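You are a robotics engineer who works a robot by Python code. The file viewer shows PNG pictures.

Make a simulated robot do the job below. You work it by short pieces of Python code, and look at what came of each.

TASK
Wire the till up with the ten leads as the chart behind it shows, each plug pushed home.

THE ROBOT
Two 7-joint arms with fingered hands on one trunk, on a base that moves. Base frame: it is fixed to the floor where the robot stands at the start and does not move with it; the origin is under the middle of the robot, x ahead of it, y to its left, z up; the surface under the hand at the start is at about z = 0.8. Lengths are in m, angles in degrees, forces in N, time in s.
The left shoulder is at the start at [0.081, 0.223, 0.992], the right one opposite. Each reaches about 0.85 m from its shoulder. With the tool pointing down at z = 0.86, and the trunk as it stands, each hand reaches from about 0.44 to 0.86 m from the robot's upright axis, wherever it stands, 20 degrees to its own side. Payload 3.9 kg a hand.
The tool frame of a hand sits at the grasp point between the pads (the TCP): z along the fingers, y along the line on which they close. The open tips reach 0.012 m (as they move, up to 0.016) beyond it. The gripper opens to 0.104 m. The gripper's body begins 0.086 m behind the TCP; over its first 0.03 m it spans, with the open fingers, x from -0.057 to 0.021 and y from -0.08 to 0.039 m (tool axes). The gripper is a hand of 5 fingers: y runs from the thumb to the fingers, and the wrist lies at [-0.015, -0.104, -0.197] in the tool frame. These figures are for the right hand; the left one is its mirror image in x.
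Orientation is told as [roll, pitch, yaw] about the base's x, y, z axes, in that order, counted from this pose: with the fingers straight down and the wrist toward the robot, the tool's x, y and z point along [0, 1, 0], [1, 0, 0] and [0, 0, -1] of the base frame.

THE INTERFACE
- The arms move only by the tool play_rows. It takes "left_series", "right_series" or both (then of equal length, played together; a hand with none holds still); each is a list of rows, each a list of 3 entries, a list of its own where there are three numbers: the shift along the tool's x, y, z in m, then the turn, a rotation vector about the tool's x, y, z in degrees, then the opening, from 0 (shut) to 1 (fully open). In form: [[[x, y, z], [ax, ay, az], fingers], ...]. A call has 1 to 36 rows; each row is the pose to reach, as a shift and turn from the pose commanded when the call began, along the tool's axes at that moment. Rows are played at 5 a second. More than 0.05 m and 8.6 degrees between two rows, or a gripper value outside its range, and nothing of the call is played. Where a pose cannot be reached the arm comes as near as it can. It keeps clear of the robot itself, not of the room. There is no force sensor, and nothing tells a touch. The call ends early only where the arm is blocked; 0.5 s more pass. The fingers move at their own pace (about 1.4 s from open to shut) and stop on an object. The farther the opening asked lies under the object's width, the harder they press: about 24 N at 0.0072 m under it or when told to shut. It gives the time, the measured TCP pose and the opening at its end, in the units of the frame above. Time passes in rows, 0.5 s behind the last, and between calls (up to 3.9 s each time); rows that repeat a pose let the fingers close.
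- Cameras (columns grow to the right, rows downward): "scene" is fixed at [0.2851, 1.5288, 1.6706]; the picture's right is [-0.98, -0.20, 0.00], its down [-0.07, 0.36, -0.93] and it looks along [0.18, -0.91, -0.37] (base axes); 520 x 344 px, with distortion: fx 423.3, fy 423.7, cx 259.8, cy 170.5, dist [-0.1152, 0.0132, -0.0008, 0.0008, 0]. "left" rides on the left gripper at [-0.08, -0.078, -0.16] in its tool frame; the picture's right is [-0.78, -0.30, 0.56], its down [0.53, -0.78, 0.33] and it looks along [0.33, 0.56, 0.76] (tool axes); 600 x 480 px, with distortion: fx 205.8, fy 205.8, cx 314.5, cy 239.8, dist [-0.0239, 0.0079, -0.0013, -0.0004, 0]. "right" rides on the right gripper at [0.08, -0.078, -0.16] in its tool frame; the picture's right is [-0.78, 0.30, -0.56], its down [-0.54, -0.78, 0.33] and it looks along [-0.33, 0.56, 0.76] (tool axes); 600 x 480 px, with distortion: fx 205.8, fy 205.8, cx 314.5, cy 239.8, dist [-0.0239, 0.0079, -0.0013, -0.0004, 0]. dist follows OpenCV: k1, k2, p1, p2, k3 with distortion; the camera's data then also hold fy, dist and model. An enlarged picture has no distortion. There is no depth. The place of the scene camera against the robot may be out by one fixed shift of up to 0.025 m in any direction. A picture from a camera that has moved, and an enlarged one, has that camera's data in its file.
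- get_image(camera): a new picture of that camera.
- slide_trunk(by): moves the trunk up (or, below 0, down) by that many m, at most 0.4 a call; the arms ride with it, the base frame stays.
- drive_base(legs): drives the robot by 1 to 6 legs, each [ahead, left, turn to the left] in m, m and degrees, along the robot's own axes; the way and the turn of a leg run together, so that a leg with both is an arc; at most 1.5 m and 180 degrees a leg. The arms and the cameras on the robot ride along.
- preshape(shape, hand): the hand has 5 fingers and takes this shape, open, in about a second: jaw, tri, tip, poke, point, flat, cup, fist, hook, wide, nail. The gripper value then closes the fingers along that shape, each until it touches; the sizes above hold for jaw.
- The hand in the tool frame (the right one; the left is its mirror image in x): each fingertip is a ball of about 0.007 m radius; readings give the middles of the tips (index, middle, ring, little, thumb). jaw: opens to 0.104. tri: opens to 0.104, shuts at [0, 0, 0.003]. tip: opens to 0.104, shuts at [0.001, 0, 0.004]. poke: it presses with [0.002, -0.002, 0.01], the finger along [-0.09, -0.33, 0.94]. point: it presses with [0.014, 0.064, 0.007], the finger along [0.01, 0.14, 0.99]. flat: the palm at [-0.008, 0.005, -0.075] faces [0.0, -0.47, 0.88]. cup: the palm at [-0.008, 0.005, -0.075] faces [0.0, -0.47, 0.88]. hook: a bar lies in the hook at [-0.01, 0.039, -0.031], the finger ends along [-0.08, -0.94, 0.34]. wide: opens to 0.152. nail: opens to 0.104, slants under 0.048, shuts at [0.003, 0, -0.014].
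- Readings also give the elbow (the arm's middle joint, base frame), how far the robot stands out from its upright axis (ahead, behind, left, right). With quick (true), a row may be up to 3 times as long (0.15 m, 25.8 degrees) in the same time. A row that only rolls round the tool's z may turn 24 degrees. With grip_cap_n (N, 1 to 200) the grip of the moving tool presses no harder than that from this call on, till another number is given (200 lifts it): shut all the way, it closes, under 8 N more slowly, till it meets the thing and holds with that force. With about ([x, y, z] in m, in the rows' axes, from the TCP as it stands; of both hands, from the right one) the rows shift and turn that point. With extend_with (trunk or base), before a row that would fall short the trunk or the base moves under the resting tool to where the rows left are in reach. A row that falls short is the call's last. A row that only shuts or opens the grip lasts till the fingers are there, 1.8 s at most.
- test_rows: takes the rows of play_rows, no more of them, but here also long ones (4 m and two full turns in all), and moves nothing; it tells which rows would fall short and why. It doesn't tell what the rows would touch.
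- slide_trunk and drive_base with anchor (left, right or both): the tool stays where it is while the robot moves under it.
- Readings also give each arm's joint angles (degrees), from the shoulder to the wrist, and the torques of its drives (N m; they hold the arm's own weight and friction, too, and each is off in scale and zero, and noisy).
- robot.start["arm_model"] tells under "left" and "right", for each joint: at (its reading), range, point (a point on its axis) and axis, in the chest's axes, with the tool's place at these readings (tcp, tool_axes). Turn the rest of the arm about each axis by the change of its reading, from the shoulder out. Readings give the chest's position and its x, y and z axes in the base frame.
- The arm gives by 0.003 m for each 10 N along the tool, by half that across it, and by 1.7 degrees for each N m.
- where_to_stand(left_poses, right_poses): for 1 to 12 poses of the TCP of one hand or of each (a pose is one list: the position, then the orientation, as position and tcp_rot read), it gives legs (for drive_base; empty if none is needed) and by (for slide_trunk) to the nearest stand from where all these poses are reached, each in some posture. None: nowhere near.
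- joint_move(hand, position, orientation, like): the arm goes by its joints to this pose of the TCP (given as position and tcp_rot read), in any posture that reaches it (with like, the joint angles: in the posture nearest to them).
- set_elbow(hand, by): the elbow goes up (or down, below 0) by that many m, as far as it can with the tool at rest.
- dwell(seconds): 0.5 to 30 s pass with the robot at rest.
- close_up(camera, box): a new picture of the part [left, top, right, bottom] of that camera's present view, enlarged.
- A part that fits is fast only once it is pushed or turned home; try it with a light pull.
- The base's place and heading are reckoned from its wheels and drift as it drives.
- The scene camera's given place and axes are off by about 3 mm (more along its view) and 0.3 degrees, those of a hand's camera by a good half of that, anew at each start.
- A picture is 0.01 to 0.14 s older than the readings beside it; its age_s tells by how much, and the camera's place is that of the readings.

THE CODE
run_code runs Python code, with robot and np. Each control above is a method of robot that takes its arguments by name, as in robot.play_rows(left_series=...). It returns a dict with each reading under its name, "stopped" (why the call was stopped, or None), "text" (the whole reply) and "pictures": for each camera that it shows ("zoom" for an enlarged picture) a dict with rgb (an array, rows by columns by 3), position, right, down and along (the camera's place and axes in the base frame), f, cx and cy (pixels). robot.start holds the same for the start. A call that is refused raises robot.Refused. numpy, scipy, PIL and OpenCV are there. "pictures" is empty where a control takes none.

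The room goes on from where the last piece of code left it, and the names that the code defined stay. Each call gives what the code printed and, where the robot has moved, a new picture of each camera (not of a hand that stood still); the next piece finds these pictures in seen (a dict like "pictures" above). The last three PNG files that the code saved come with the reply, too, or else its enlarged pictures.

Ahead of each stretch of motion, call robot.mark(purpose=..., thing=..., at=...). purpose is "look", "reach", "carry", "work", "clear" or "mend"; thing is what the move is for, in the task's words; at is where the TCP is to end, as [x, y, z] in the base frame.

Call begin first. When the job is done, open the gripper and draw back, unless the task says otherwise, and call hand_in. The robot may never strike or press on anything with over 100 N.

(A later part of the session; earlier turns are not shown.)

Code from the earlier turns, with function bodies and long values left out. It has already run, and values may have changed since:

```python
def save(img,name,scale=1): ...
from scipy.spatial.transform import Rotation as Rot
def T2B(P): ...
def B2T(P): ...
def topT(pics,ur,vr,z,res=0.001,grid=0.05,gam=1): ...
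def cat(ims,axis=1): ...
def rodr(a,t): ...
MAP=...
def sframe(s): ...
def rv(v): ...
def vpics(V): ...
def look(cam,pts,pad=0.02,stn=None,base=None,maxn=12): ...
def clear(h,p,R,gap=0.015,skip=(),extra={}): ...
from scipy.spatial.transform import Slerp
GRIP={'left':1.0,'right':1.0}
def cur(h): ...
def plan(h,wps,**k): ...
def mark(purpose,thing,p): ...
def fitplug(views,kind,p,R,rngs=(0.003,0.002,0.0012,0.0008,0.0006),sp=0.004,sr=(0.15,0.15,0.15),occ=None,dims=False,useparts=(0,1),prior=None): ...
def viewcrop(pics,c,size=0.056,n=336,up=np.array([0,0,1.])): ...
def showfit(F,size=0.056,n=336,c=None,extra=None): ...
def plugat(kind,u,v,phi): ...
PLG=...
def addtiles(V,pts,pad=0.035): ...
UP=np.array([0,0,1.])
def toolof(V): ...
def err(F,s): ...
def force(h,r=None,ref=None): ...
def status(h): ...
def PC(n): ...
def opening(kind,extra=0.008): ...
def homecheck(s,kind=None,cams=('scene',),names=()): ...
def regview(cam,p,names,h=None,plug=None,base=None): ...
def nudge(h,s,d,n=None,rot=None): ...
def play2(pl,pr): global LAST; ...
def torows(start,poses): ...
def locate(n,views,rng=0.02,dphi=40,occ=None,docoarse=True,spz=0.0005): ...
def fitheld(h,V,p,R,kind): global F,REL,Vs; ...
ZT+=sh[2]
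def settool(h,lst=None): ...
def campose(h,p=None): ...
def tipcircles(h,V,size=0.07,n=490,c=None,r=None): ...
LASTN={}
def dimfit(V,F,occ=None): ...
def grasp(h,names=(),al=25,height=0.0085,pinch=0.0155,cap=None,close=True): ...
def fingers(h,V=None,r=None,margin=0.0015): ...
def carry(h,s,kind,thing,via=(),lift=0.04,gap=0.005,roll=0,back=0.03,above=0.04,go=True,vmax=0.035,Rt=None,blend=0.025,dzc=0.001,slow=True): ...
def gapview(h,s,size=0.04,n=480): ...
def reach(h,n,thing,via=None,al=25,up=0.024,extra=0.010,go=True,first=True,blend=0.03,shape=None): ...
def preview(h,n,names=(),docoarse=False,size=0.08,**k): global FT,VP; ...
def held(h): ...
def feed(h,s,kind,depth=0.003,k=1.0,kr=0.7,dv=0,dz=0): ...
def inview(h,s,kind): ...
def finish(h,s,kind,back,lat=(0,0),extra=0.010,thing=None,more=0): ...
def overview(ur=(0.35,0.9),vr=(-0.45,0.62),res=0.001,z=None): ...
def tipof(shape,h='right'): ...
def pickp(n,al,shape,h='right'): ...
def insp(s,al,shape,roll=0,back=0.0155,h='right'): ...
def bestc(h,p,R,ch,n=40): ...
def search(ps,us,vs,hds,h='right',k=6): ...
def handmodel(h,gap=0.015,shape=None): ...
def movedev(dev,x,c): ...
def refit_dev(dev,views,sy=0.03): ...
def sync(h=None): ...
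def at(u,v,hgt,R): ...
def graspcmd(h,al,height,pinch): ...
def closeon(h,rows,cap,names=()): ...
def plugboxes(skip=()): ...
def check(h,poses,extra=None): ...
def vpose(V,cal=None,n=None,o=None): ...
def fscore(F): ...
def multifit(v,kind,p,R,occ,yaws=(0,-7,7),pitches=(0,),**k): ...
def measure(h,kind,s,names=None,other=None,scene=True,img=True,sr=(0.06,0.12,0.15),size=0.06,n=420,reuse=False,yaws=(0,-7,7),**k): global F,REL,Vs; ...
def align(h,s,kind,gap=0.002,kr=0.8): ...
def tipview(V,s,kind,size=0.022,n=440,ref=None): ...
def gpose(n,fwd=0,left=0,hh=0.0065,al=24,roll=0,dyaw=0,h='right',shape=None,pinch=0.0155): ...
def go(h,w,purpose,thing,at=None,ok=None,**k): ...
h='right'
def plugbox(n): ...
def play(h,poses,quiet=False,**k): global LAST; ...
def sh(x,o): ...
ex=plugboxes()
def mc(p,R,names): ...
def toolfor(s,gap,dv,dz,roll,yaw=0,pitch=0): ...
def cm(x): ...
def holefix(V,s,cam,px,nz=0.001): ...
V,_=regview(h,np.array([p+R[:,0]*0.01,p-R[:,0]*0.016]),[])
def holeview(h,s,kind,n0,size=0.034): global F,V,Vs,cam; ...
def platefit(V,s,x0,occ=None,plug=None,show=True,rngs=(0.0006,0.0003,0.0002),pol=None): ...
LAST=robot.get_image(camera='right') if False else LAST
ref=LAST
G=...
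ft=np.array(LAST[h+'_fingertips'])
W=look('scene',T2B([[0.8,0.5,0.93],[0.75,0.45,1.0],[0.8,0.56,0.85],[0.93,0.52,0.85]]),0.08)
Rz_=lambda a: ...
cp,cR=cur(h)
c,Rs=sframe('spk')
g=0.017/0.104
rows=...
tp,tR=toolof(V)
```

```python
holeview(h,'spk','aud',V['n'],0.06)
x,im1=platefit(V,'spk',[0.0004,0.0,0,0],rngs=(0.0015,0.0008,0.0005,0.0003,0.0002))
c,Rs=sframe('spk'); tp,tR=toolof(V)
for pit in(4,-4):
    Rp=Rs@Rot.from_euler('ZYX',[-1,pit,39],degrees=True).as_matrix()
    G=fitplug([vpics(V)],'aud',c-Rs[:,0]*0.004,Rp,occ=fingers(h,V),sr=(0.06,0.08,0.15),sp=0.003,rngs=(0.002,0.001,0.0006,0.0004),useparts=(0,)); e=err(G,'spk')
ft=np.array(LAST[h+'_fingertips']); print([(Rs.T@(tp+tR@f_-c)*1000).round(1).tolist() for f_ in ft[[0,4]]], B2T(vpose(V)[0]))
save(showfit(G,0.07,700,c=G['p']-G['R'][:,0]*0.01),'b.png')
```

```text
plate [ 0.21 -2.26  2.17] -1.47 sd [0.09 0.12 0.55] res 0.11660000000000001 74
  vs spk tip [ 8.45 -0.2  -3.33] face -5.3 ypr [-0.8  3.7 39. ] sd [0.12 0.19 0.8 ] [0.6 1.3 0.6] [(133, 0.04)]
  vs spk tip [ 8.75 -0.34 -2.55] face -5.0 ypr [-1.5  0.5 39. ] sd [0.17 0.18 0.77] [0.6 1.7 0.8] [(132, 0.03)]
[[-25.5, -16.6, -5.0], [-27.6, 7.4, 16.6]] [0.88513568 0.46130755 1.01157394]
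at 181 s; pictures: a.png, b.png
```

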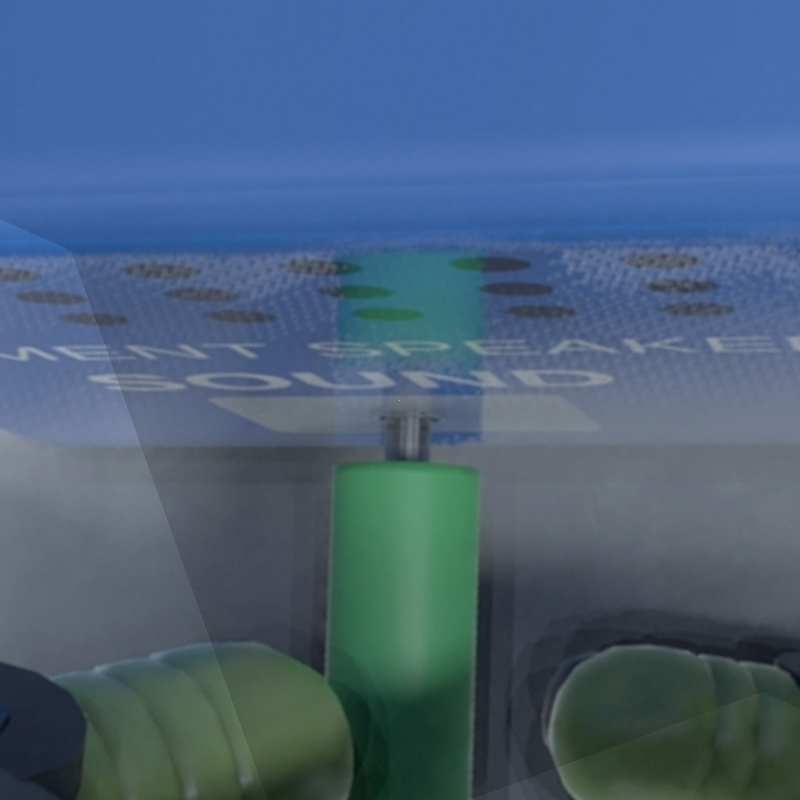

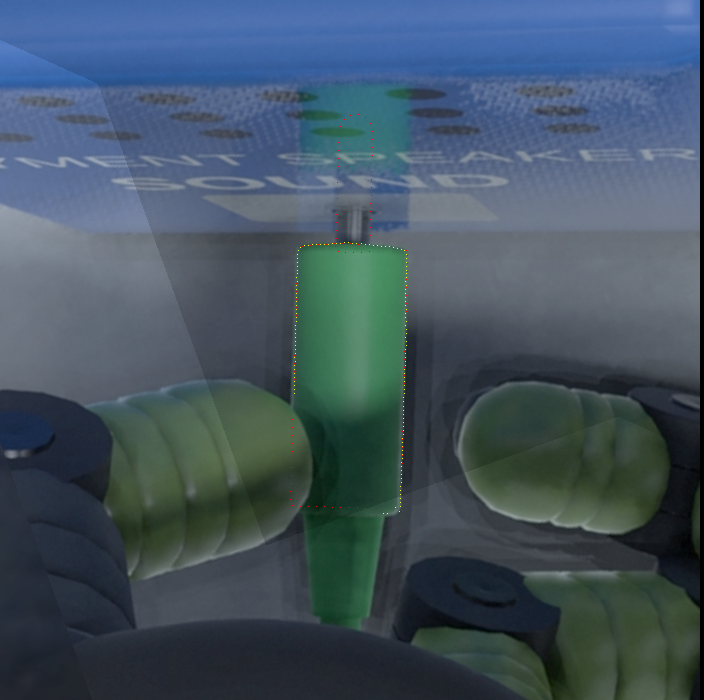

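```python
movedev('speaker',np.array([-0.0012,-0.0005,np.radians(-0.8)]),np.array(MAP['spk'][:3]))
cp,cR=cur(h); c,Rs=sframe('spk')
rows=[(cp+Rs@np.array(x[:3])*1e-3,cR,x[3]) for x in([0.3,0.8,-2.5,g],[0.5,1.4,-4.7,g],[0.5,1.4,-4.7,0])]
ref=LAST; play(h,rows); print(force(h,LAST,ref)[0])
holeview(h,'spk','aud',V['n'],0.07)
tp,tR=toolof(V); ft=np.array(LAST[h+'_fingertips']); print([(Rs.T@(tp+tR@f_-c)*1000).round(1).tolist() for f_ in ft[[0,4]]], B2T(vpose(V)[0]))
```

```text
right t 183.1 at [890.6 516.1 810.1] err [ 2.   1.3 -1.6] [-0.3  0.  -0. ] gap 6.2 idx [  4.1   7.7 -13.8] th [  2.8 -11.2 -15.9] q [76, 60, -83, 56, -111, 65, -22] 
   F [-4.6 -1.5  2.8]
[-0.1 -0.  -0.2]
[[-23.9, -8.2, -3.7], [-26.7, 5.7, 8.9]] [0.88550507 0.46377731 1.00648102]
at 183 s; pictures: scene, right, a.png
```

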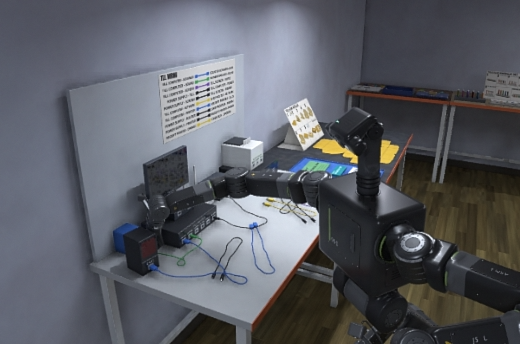

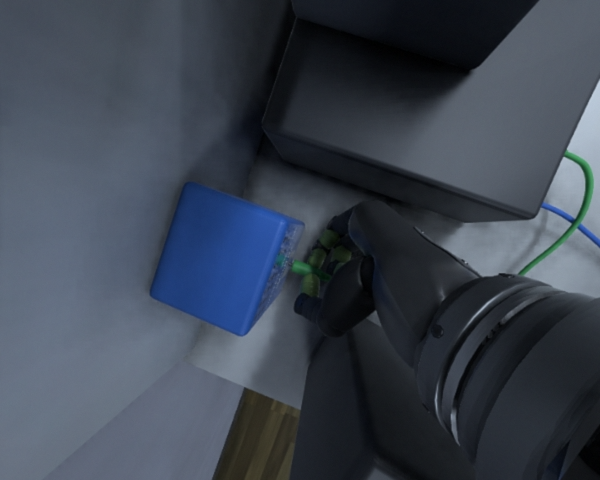

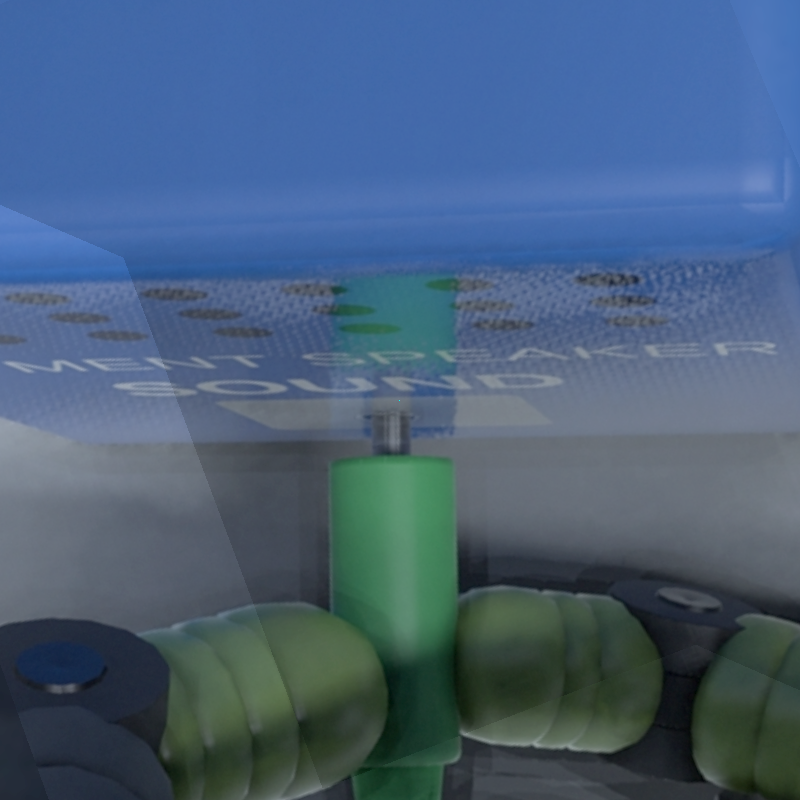

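```python
RFREE=LAST; mark('work','green plug into the speaker SOUND socket',cur(h)[0]+Rs[:,0]*0.011)
play(h,nudge(h,'spk',[11,0.6,0])); print(force(h,LAST,RFREE)[0])
holeview(h,'spk','aud',V['n'],0.07)
```

```text
right t 184.5 at [894.7 516.6 810.5] err [-4.9  1.3 -1.2] [-0.5  0.1 -0.3] gap 4.9 idx [  4.8   7.6 -14.2] th [  0.9 -11.6 -17.3] q [76, 59, -83, 53, -111, 64, -24] 
   F [8.7 0.7 4.3]
[13.3  2.2  1.5]
at 185 s; pictures: scene, right, a.png
```

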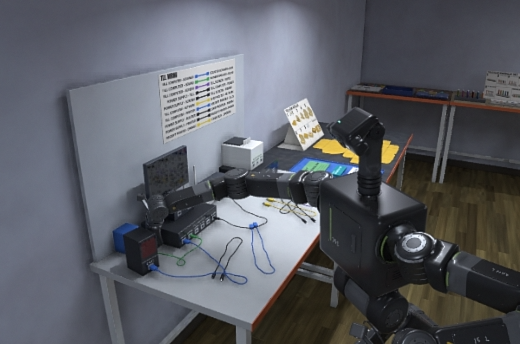

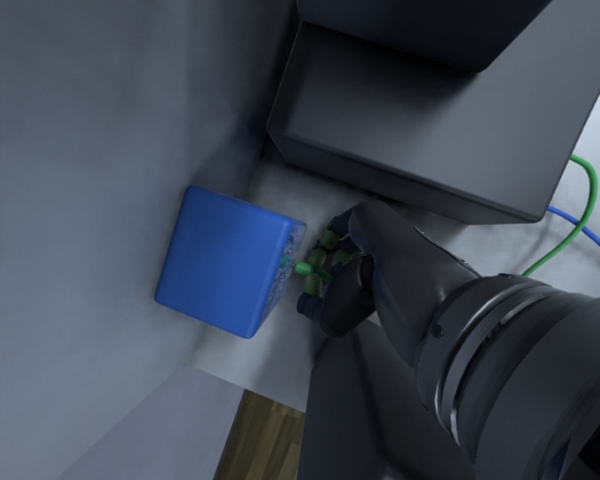

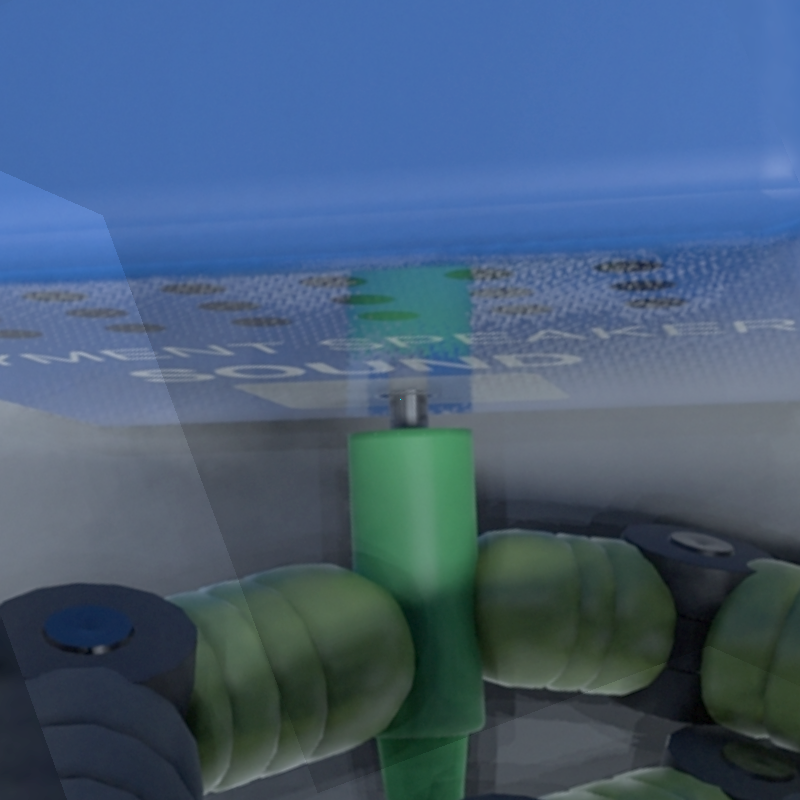

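```python
play(h,nudge(h,'spk',[5.5,0.0,0])); print(force(h,LAST,RFREE)[0])
holeview(h,'spk','aud',V['n'],0.07)
```

```text
right t 185.5 at [899.8 514.8 811.5] err [-5.2 -0.3 -0.2] [-0.6  0.1 -0.4] gap 5.7 idx [  4.1   7.4 -14.4] th [  0.3 -11.  -16.7] q [77, 58, -82, 50, -110, 64, -25] 
   F [14.1  1.1  3.7]
[18.7  2.5  1. ]
at 186 s; pictures: scene, right, a.png
```

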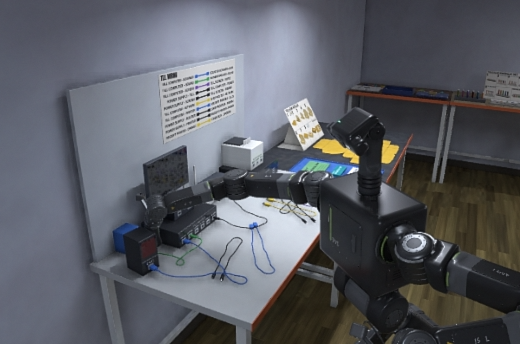

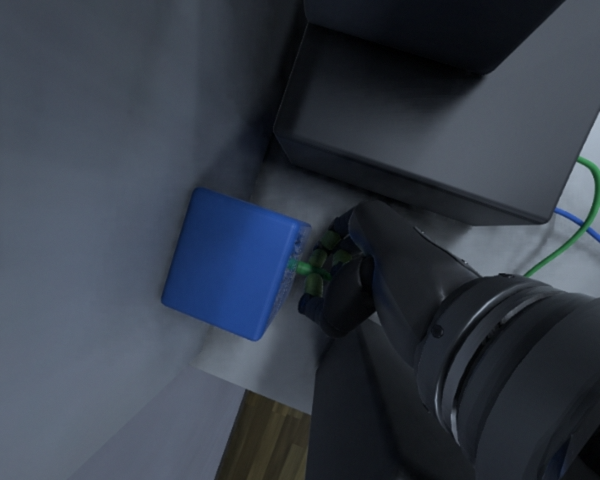

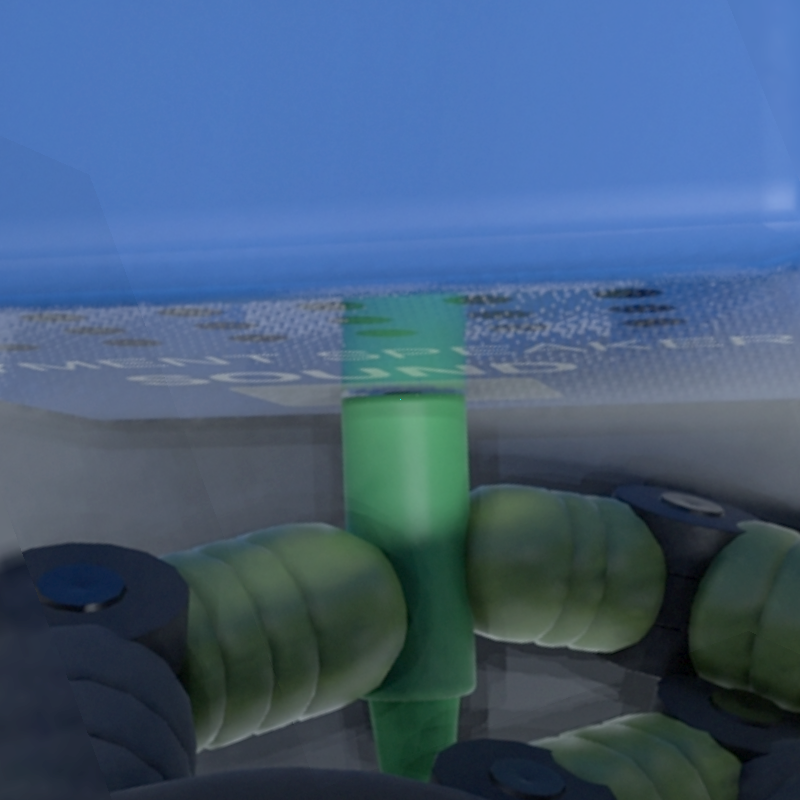

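```python
c,Rs=sframe('spk'); ia=viewcrop(vpics(V),c,0.025,500,up=Rs[:,0])[0]
play(h,nudge(h,'spk',[3.0,0.0,0])); print(force(h,LAST,RFREE)[0])
holeview(h,'spk','aud',V['n'],0.07)
ib=viewcrop(vpics(V),c,0.025,500,up=Rs[:,0])[0]; save(cat([ia,ib]),'b.png')
```

```text
right t 186.2 at [899.9 515.2 811.4] err [-8.1  0.1 -0.3] [-0.6  0.1 -0.4] gap 5.4 idx [  4.1   7.4 -14.4] th [  0.3 -11.  -16.7] q [77, 57, -82, 50, -110, 64, -26] 
   F [15.   0.5  4.7]
[19.6  1.8  2. ]
at 186 s; pictures: scene, a.png, b.png
```

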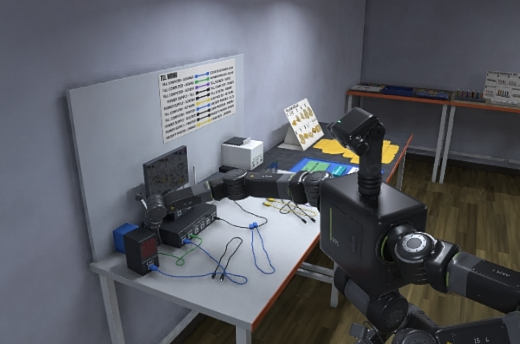

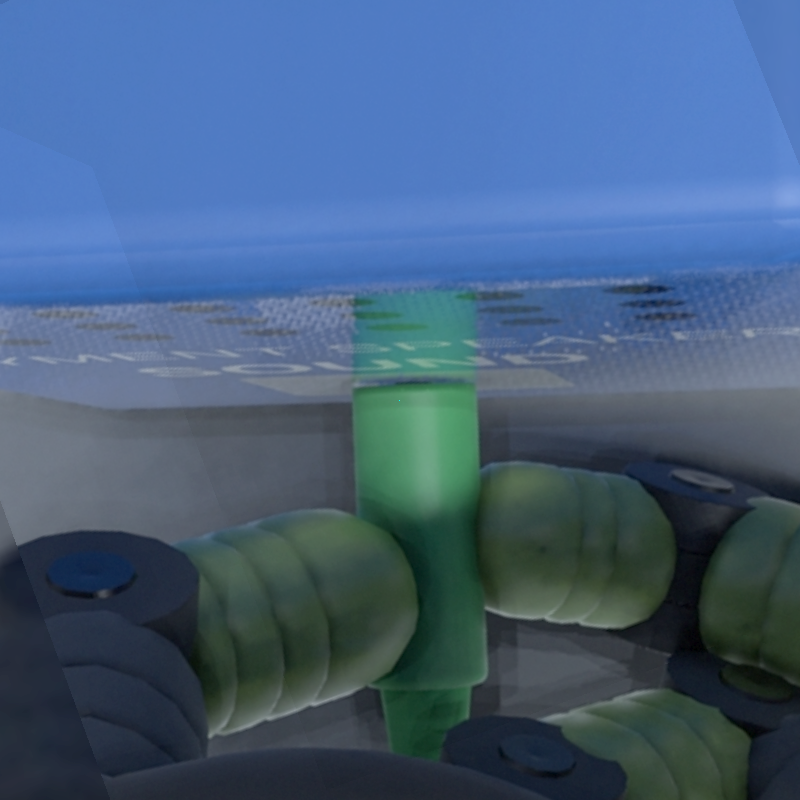

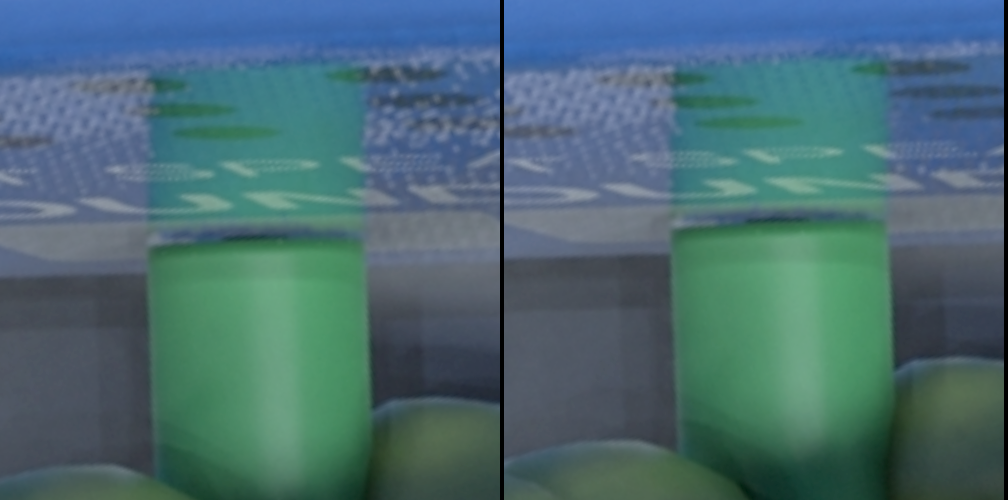

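```python
ims=[]
for s in ('cSOUND','cPOW','pTILL','cSCAN'):
    try: ims.append(homecheck(s))
    except Exception as ex_: print(s,ex_)
save(cat(ims),'a.png')
```

```text
vs cSOUND tip [13.49 -1.01 -0.7 ] face -0.3 ypr [-3.9  3.2 -0.1] sd [0.22 0.29 0.19] [0.6 0.8 1.2] [(112, 0.1)]
  vs cPOW tip [ 9.28 -0.61 -0.15] face -0.2 ypr [-3.5  0.8  0.1] sd [0.23 0.3  0.19] [0.6 1.  1.4] [(109, 0.21)]
  vs pTILL tip [ 9.41 -0.14  0.2 ] face -0.1 ypr [-0.9 -1.3  0. ] sd [0.58 0.36 0.27] [0.6 1.6 2.5] [(47, 0.4)]
  vs cSCAN tip [ 8.24 -0.21 -0.19] face -0.8 ypr [-1.3  1.4 -3.1] sd [0.2  0.29 0.2 ] [0.8 0.6 0.9] [(123, 0.09)]
at 186 s; pictures: a.png
```

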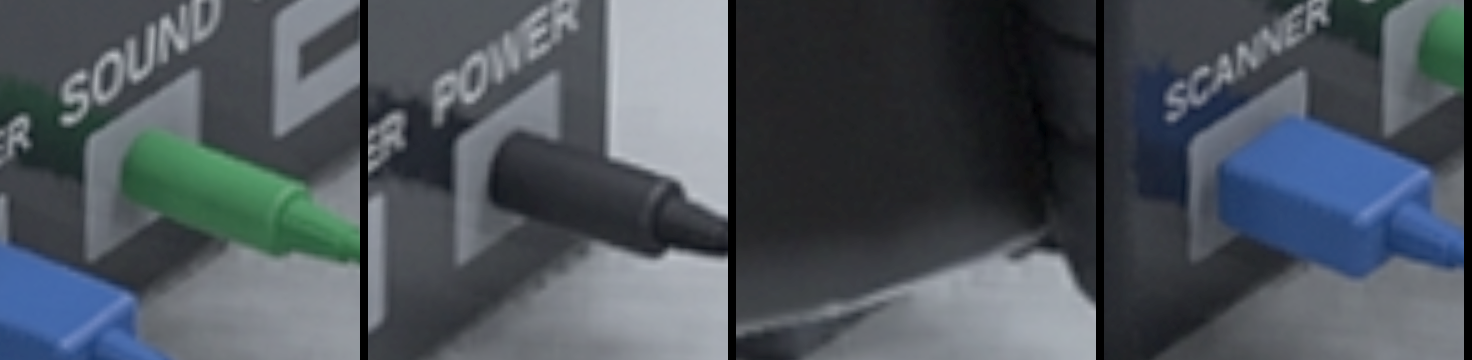

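```python
finish(h,'spk','aud',back=12.5,lat=(0,0),extra=0.006,thing='the speaker SOUND socket')
holeview(h,'spk','aud',V['n'],0.07)
W=look('scene',T2B([[0.58,0.13,0.805]]),0.07)
PLG['B1a']=('usb',0.585,0.135,-58); PLG['B1b']=('usb',0.578,0.117,-50)
save(viewcrop(vpics(W),T2B([0.585,0.125,0.805]),0.14,700)[0],'b.png')
```

```text
right t 187.1 at [897.9 515.3 810.6] err [ 2.4 -0.1 -1.1] [-0.4 -0.1 -0.3] gap 4.9 idx [  4.1   7.4 -14.4] th [  1.3 -12.5 -15.9] q [77, 59, -82, 53, -111, 64, -24] 
   F [-4.7 -0.5  2.1]
right t 188.6 at [896.7 516.2 814. ] err [1.1 0.8 2.3] [-0.6 -0.2 -0. ] gap 18.7 idx [  3.4  14.9 -14.9] th [  2.2 -17.1 -14.8] q [77, 59, -82, 53, -111, 64, -24] 
   F [-6.1 -3.3 -1.4]
  pull was [1.4 2.8 3.5] push was [21.2  3.6  6.1]
at 189 s; pictures: scene, right, a.png, b.png
```

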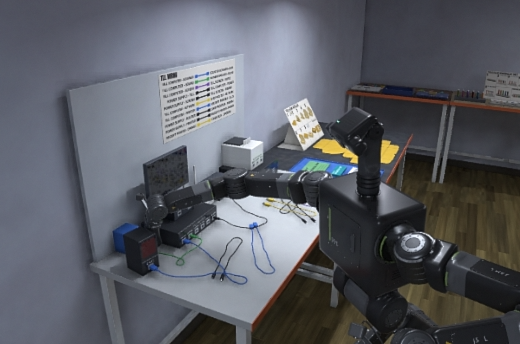

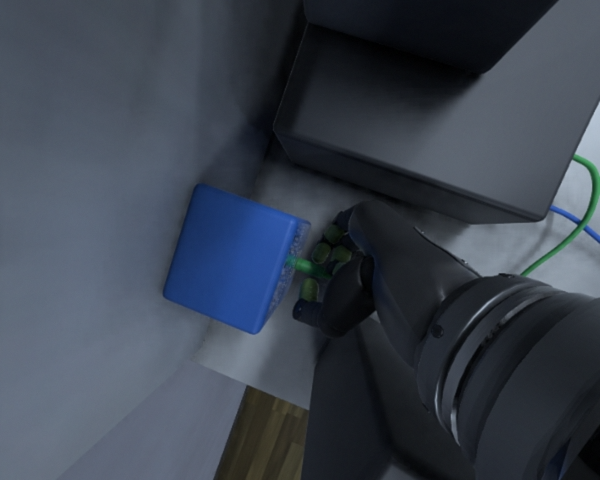

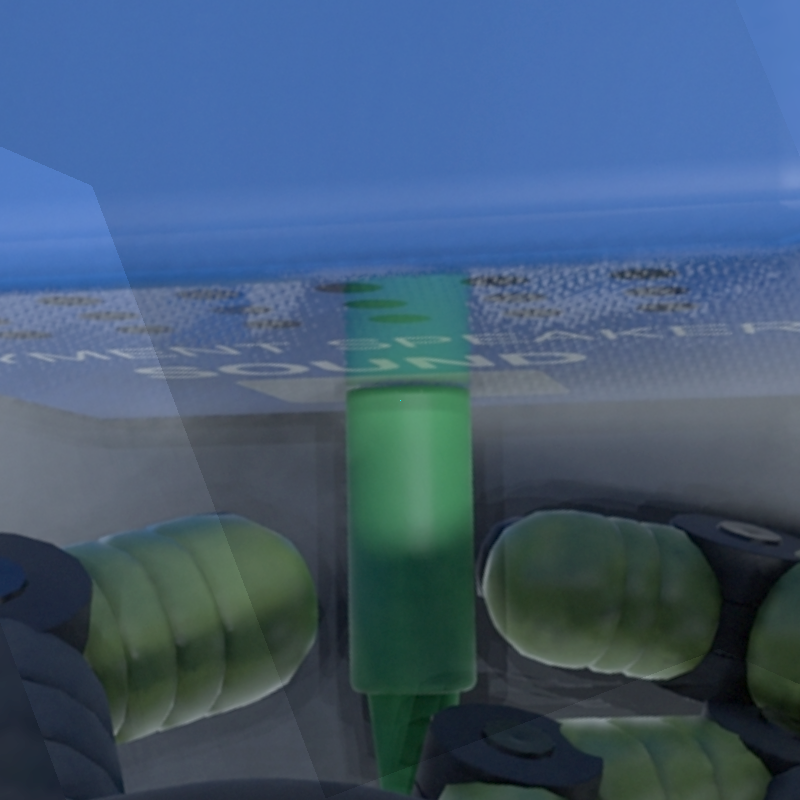

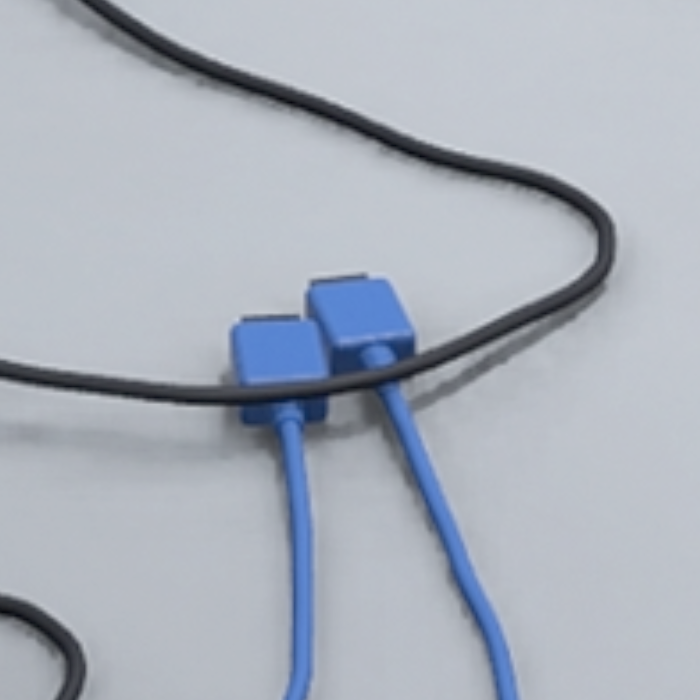

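```python
movedev('speaker',np.array([0.001,-0.0005,np.radians(0.8)]),np.array(MAP['spk'][:3]))
W=look('scene',T2B([[0.58,0.13,0.805]]),0.07)
for n in('B1a','B1b'): G=locate(n,[vpics(W)],rng=0.008,dphi=15,spz=0.001)
ex=plugboxes(); cp,cR=cur(h); tp,tR=toolof(V); off=tp-cp; print(B2T(off)*1000)
c,Rs=sframe('spk'); rr=lambda a: rodr(Rs[:,0],np.radians(a))@cR; g=GRIP[h]
ph,Rh=gpose('B1b',0.02,0.0,0.085,al=30,shape='tip')
sl=Slerp([0,1],Rot.from_matrix([rr(-15),Rh]))
w=[(cp+Rs@np.array([-0.002,-0.007,0.010]),cR),(cp+Rs@np.array([-0.006,-0.016,0.028]),rr(-4)),(cp+Rs@np.array([-0.012,-0.026,0.055]),rr(-9)),(cp+Rs@np.array([-0.03,-0.038,0.095]),rr(-14)),(cp+Rs@np.array([-0.11,-0.07,0.115]),rr(-16)),(T2B([0.66,0.29,0.92]),sl(0.6).as_matrix()),(ph,Rh)]
poses=plan(h,w,blend=0.012,vmax=0.035,acc=4)
for p,R,g_ in poses[:14]: print((B2T(p)*1000).round(0),clear(h,p+off,R,0.018,extra=ex)[:3])
t=check(h,poses)
```

```text
B1a score 0.53 centre [593.7 138.6 804.6] ypr [-59.2   1.2  -0.7] [(114, 0.19)]
B1b score 0.53 centre [587.3 115.8 805. ] ypr [-52.5   3.2   0.1] [(116, 0.2)]
[ 3.05251926 -1.53966169  3.48919367]
[894. 511. 818.] [(4.2, 'plug_spk', 'index'), (6.9, 'boot_spk', 'mid'), (9.7, 'scanner', 'wrist')]
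[891. 503. 832.] [(9.1, 'comp', 'mid'), (13.9, 'plug_spk', 'index'), (15.5, 'speaker', 'index')]
[886. 494. 855.] [(9.8, 'comp', 'index'), (19.3, 'scanner', 'thumb'), (20.7, 'speaker', 'index')]
[875. 484. 885.] [(18.5, 'scanner', 'thumb'), (24.8, 'comp', 'index'), (31.5, 'mon', 'index')]
[855. 473. 909.] [(18.7, 'scanner', 'thumb'), (39.3, 'mon', 'index'), (41.2, 'comp', 'index')]
[824. 461. 917.] [(35.1, 'scanner', 'thumb'), (46.9, 'comp', 'index'), (52.0, 'mon', 'cam')]
[793. 448. 925.] [(54.2, 'comp', 'index'), (55.0, 'scanner', 'thumb'), (61.2, 'stand', 'index')]
[769. 424. 926.] [(55.0, 'comp', 'index'), (72.6, 'stand', 'index'), (79.7, 'scanner', 'thumb')]
[747. 397. 925.] [(57.8, 'comp', 'index'), (88.2, 'stand', 'index'), (100.4, 'plug_cSCAN', 'index')]
[725. 370. 923.] [(68.0, 'comp', 'index'), (101.5, 'plug_cSOUND', 'index'), (102.6, 'boot_cSOUND', 'index')]
[703. 344. 922.] [(82.7, 'comp', 'thumb'), (105.8, 'boot_cSOUND', 'index'), (107.8, 'plug_cSOUND', 'index')]
[682. 317. 921.] [(94.7, 'comp', 'thumb'), (115.0, 'boot_cSOUND', 'thumb'), (118.1, 'plug_cSOUND', 'thumb')]
[661. 289. 920.] [(104.7, 'comp', 'thumb'), (122.7, 'boot_cSOUND', 'thumb'), (126.5, 'plug_cSOUND', 'thumb')]
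[649. 257. 914.] [(107.7, 'comp', 'thumb'), (122.7, 'table', 'index'), (127.9, 'boot_cSOUND', 'thumb')]
21 rows; min clear ((10.6, 'comp', 'index'), 2) end (94.2, 'table', 'index') | right hand would fall short: row 12, 13, 14, 15, 16, 17, 18, 19, 20, 21 (row 12: joint 6 at its end (1 is at the shoulder); short by 0.009 m and 2.0 degrees; another posture of the arm reaches the last pose; with extend_with the robot looks for a place from which the rows are in reach)
at 189 s; pictures: scene, 892_zoom.png
```

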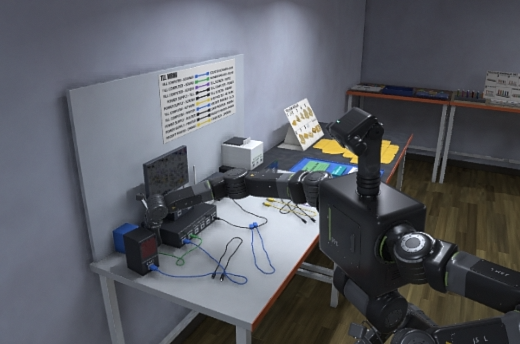

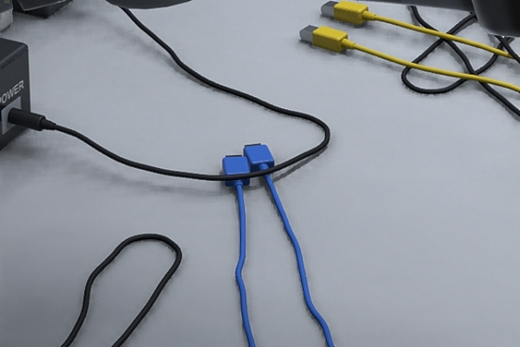

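```python
ph,Rh=gpose('B1b',0.02,0.0,0.07,al=30,roll=6,shape='tip')
sl=Slerp([0,1],Rot.from_matrix([rr(-12),Rh]))
w=[(cp+Rs@np.array([-0.002,-0.007,0.010]),cR),(cp+Rs@np.array([-0.006,-0.016,0.028]),rr(-4)),(cp+Rs@np.array([-0.012,-0.026,0.055]),rr(-9)),(cp+Rs@np.array([-0.03,-0.038,0.09]),rr(-12)),(cp+Rs@np.array([-0.11,-0.07,0.095]),rr(-12)),(T2B([0.68,0.31,0.885]),sl(0.3).as_matrix()),(ph,Rh)]
poses=plan(h,w,blend=0.012,vmax=0.035,acc=4)
print(min(clear(h,p+off,R,0.018,extra=ex)[0] for p,R,g_ in poses[1:]))
t=check(h,poses)
if 'every row' in t['text']:
    mark('reach','plug of the second blue lead',gpose('B1b',shape='tip')[0]); play(h,poses)
    LAST=robot.preshape(shape='tip',hand='right'); GRIP[h]=1.0; status(h)
```

```text
(9.1, 'comp', 'mid')
21 rows; min clear ((10.7, 'comp', 'index'), 2) end (77.5, 'table', 'index') | every row is in reach
right t 193.8 at [597.  104.2 872.3] err [ 0.6  0.8 -0. ] [ 0.  -0.2  0.1] gap 18.3 idx [  2.9  15.6 -13.8] th [  2.2 -17.1 -14.8] q [66, 116, -89, 115, -106, 101, 27] 
   F [-1.8  2.2  2.4]
right t 194.7 at [597.  104.2 872.3] err [ 0.6  0.8 -0. ] [ 0.  -0.2  0.1] gap 95.2 idx [-0.4 56.1  3.2] th [  0.8 -58.1   2.2] q [66, 116, -89, 115, -106, 101, 27] 
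   F [-1.4  1.8  1.7]
at 195 s; pictures: scene, right
```

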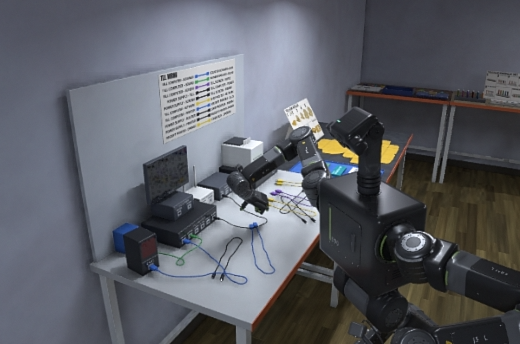

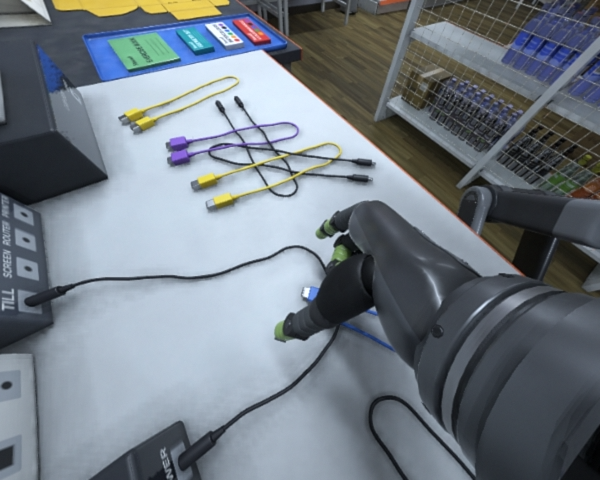

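```python
sync(h); LASTN.pop(h,None)
VP,_=regview(h,PC('B1b'),['pSCREEN','pROUTER','pPRN','rNET','rPOW']); print(list(VP['obs']),(B2T(VP['n'][:3])*1000).round(1))
addtiles(VP,np.array([PC('B1b'),PC('B1a')]),0.035)
addtiles(VP,T2B([[u,v,0.805] for u in(0.42,0.52,0.62,0.68) for v in(-0.05,-0.15,-0.25,-0.34)]),0.06)
save(topT(vpics(VP),(0.34,0.74),(-0.42,0.03),ZT+0.003,res=0.0004,grid=0.05,gam=0.8),'a.png')
W=look('scene',T2B([[0.58,0.13,0.805]]),0.07)
FT=locate('B1b',[vpics(VP),vpics(W)],occ=fingers(h,VP),docoarse=False,spz=0.001); FA=locate('B1a',[vpics(VP),vpics(W)],occ=fingers(h,VP),docoarse=False,spz=0.001)
save(cat([showfit(FT,0.09,450),showfit(FA,0.09,450)],0),'b.png')
save(viewcrop(vpics(look('scene',T2B([[0.9,0.5,0.85],[0.8,0.55,0.85],[0.7,0.42,0.82]]),0.08)),T2B([0.8,0.48,0.85]),0.3,600)[0],'c.png')
```

```text
['pSCREEN', 'pROUTER', 'pPRN'] [-0.1 -0.3  0. ]
B1b score 1.00 centre [586.9 116.5 805. ] ypr [-50.2   0.6   0.9] [(140, 0.05), (93, 0.33)]
B1a score 1.00 centre [595.2 135.8 802.8] ypr [-59.8   0.7  -1. ] [(23, 0.21), (119, 0.23)]
at 195 s; pictures: a.png, b.png, c.png
```

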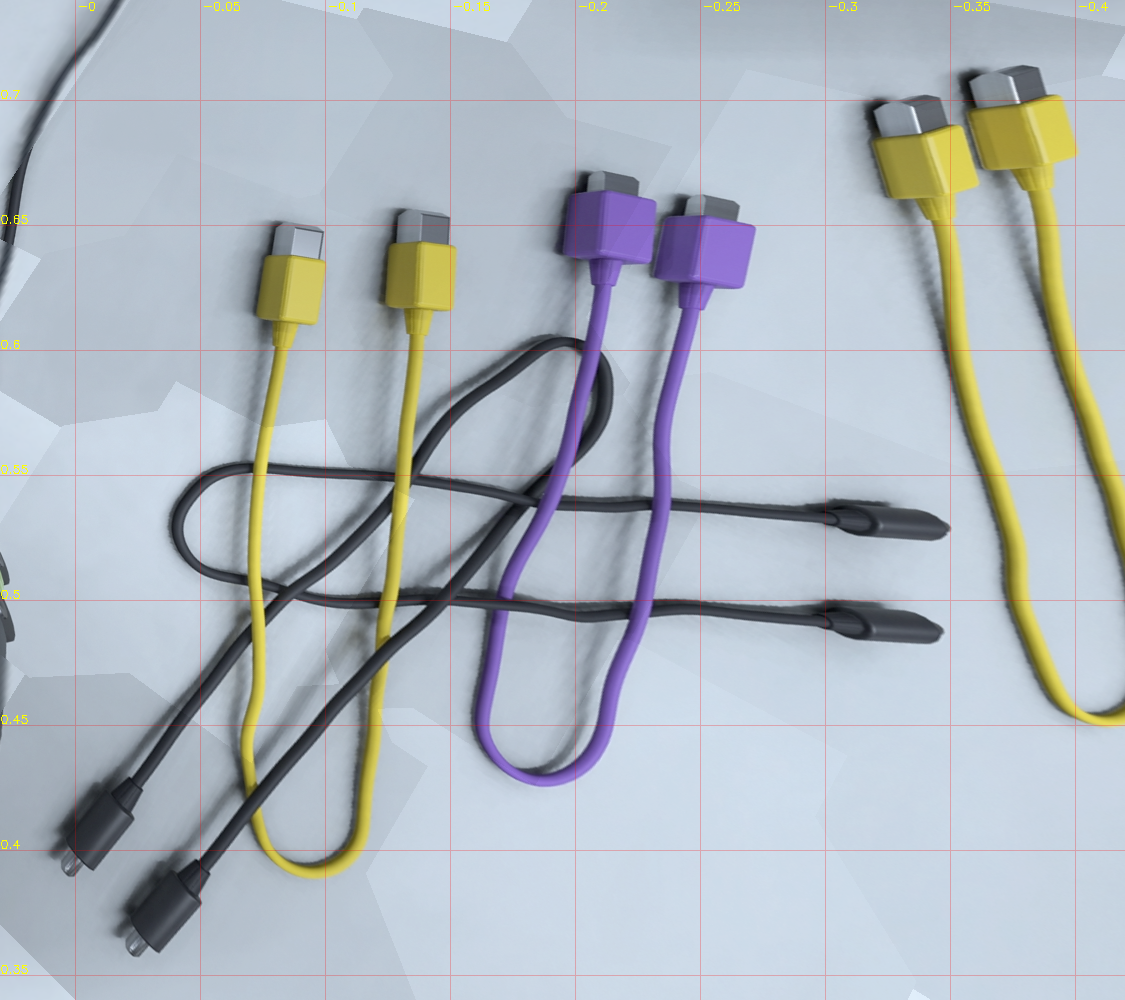

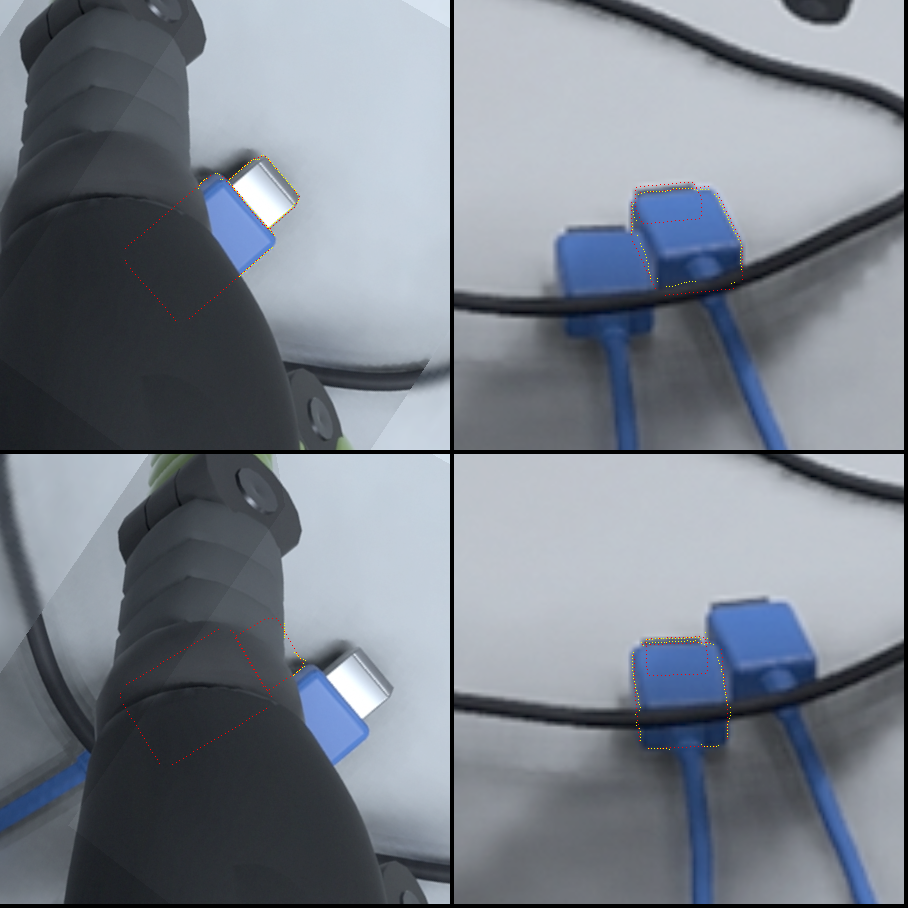

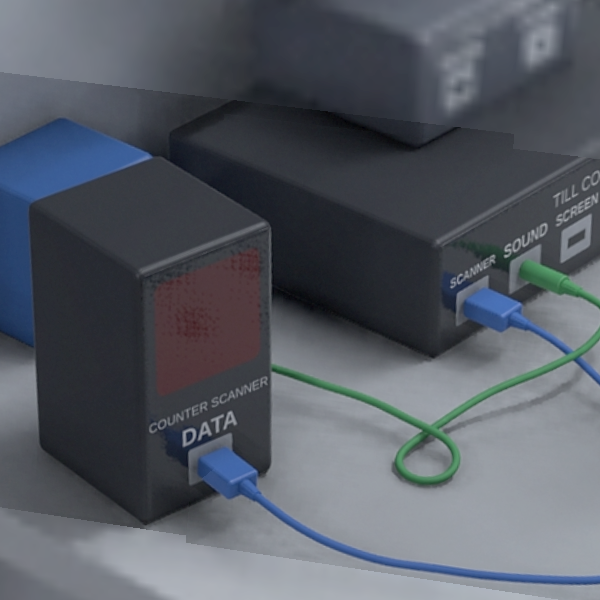

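```python
PLG['B1a']=('usb',0.5937,0.1386,-59.2); g=opening('usb',0.008)
w=[gpose('B1b',0.027,-0.003,0.042,al=30,roll=2)+(g,),gpose('B1b',0.027,-0.003,0.022,al=30)+(g,)]
r=go(h,w,'reach','plug of the second blue lead',at=gpose('B1b')[0],vmax=0.015,acc=2,blend=0.008)
```

```text
6 rows; min clear ((14.9, 'table', 'thumb'), 5) end (14.9, 'table', 'thumb') | every row is in reach
right t 196.6 at [599.2  97.5 824.1] err [ 0.3  0.  -0.3] [-0.1  0.4 -0.2] gap 25.2 idx [ 0.5 16.5  3.6] th [  0.8 -20.1   2.8] q [62, 108, -94, 109, -107, 97, 26] 
   F [-1.3  1.8  2.6]
at 197 s; pictures: scene, right
```

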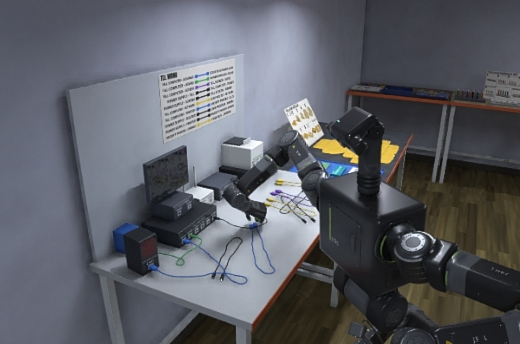

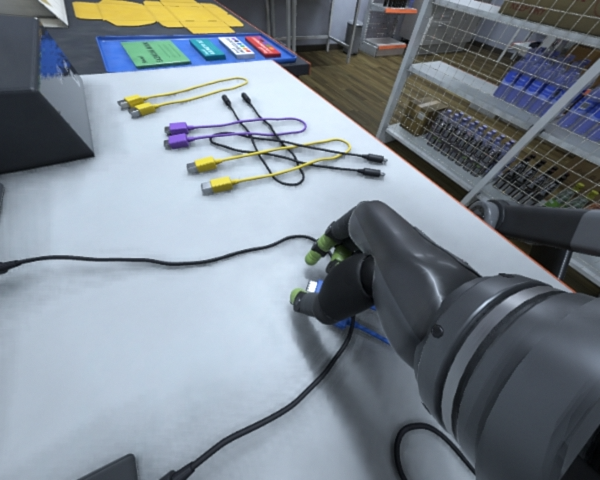

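```python
im=preview(h,'B1b',['pSCREEN','pROUTER','pPRN'],size=0.09); save(im,'a.png')
tp,tR=toolof(VP); ft=np.array(LAST[h+'_fingertips']); print([(FT['R'].T@(tp+tR@f_-FT['p'])*1000).round(1).tolist() for f_ in ft[[0,4]]])
save(viewcrop(vpics(VP),PC('B1b'),0.09,600)[0],'b.png')
```

```text
[] [0. 0. 0.]
B1b score 1.00 centre [586.5 116.2 804.7] ypr [-48.    0.4   0.3] [(60, 0.04)]
[[11.2, -20.3, 16.1], [12.6, 16.3, 16.6]]
at 197 s; pictures: a.png, b.png
```

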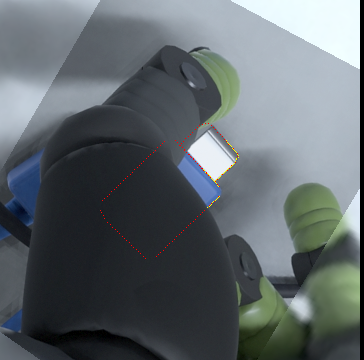

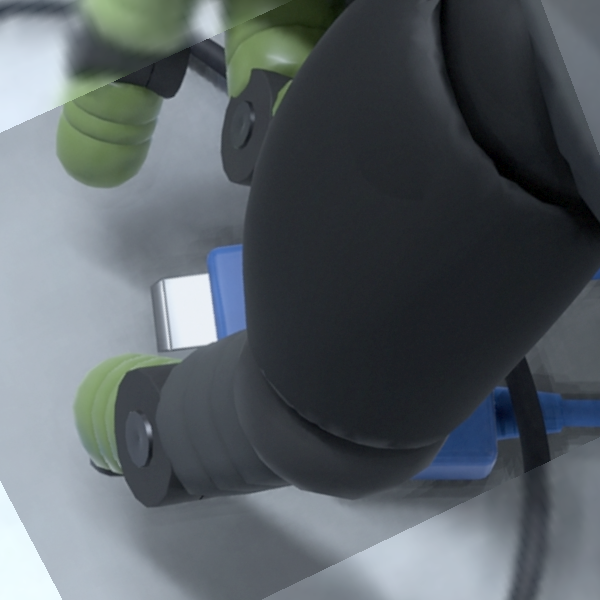

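```python
cp,cR=cur(h); Rp=plugat('usb',0.5867,0.1163,-49.5)[1]
w=[(cp+Rp@np.array([-0.001,0.0012,-0.0125]),cR),(cp+Rp@np.array([-0.028,0.0014,-0.0125]),cR)]
ref=LAST; r=go(h,w,'reach','plug of the second blue lead',vmax=0.009,acc=1.5,blend=0.004); print(force(h,LAST,ref)[0])
```

```text
6 rows; min clear ((2.4, 'table', 'thumb'), 2) end (2.4, 'table', 'thumb') | every row is in reach
right t 198.4 at [582.1 120.3 813.7] err [0.3 0.7 1.8] [-0.   0.4 -0.2] gap 25.9 idx [ 0.1 20.7  4.2] th [  0.2 -21.1   3. ] q [61, 106, -95, 112, -107, 98, 32] 
   F [-1.3  1.6  0.9]
[ 0.  -0.1 -1.8]
at 198 s; pictures: scene, right
```

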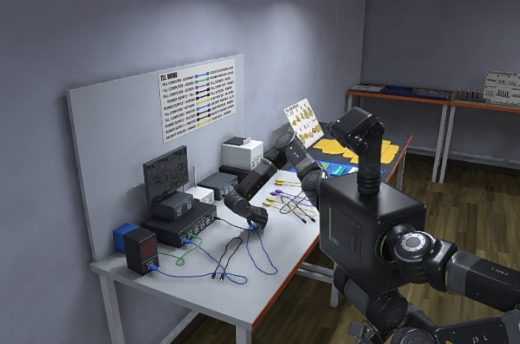

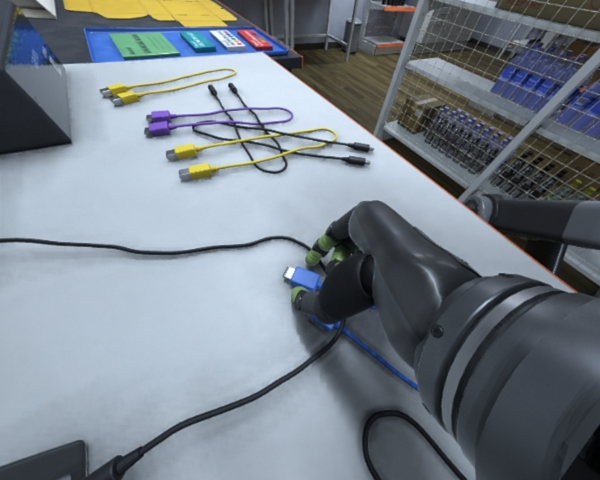

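```python
im=preview(h,'B1b',[],size=0.07)
tp,tR=toolof(VP); ft=np.array(LAST[h+'_fingertips']); print([(FT['R'].T@(tp+tR@f_-FT['p'])*1000).round(1).tolist() for f_ in ft[[0,4]]])
W=look('scene',PC('B1b'),0.06)
save(cat([viewcrop(vpics(VP),PC('B1b'),0.11,500)[0],viewcrop(vpics(W),PC('B1b'),0.13,500)[0]]),'b.png'); save(im,'a.png')
```

```text
[] [0. 0. 0.]
B1b score 1.00 centre [586.2 120.6 805.9] ypr [-58.5  10.9  -1.1] [(167, 0.11)]
[[-9.8, -23.3, 3.1], [-16.2, 18.0, 3.7]]
at 198 s; pictures: b.png, a.png
```

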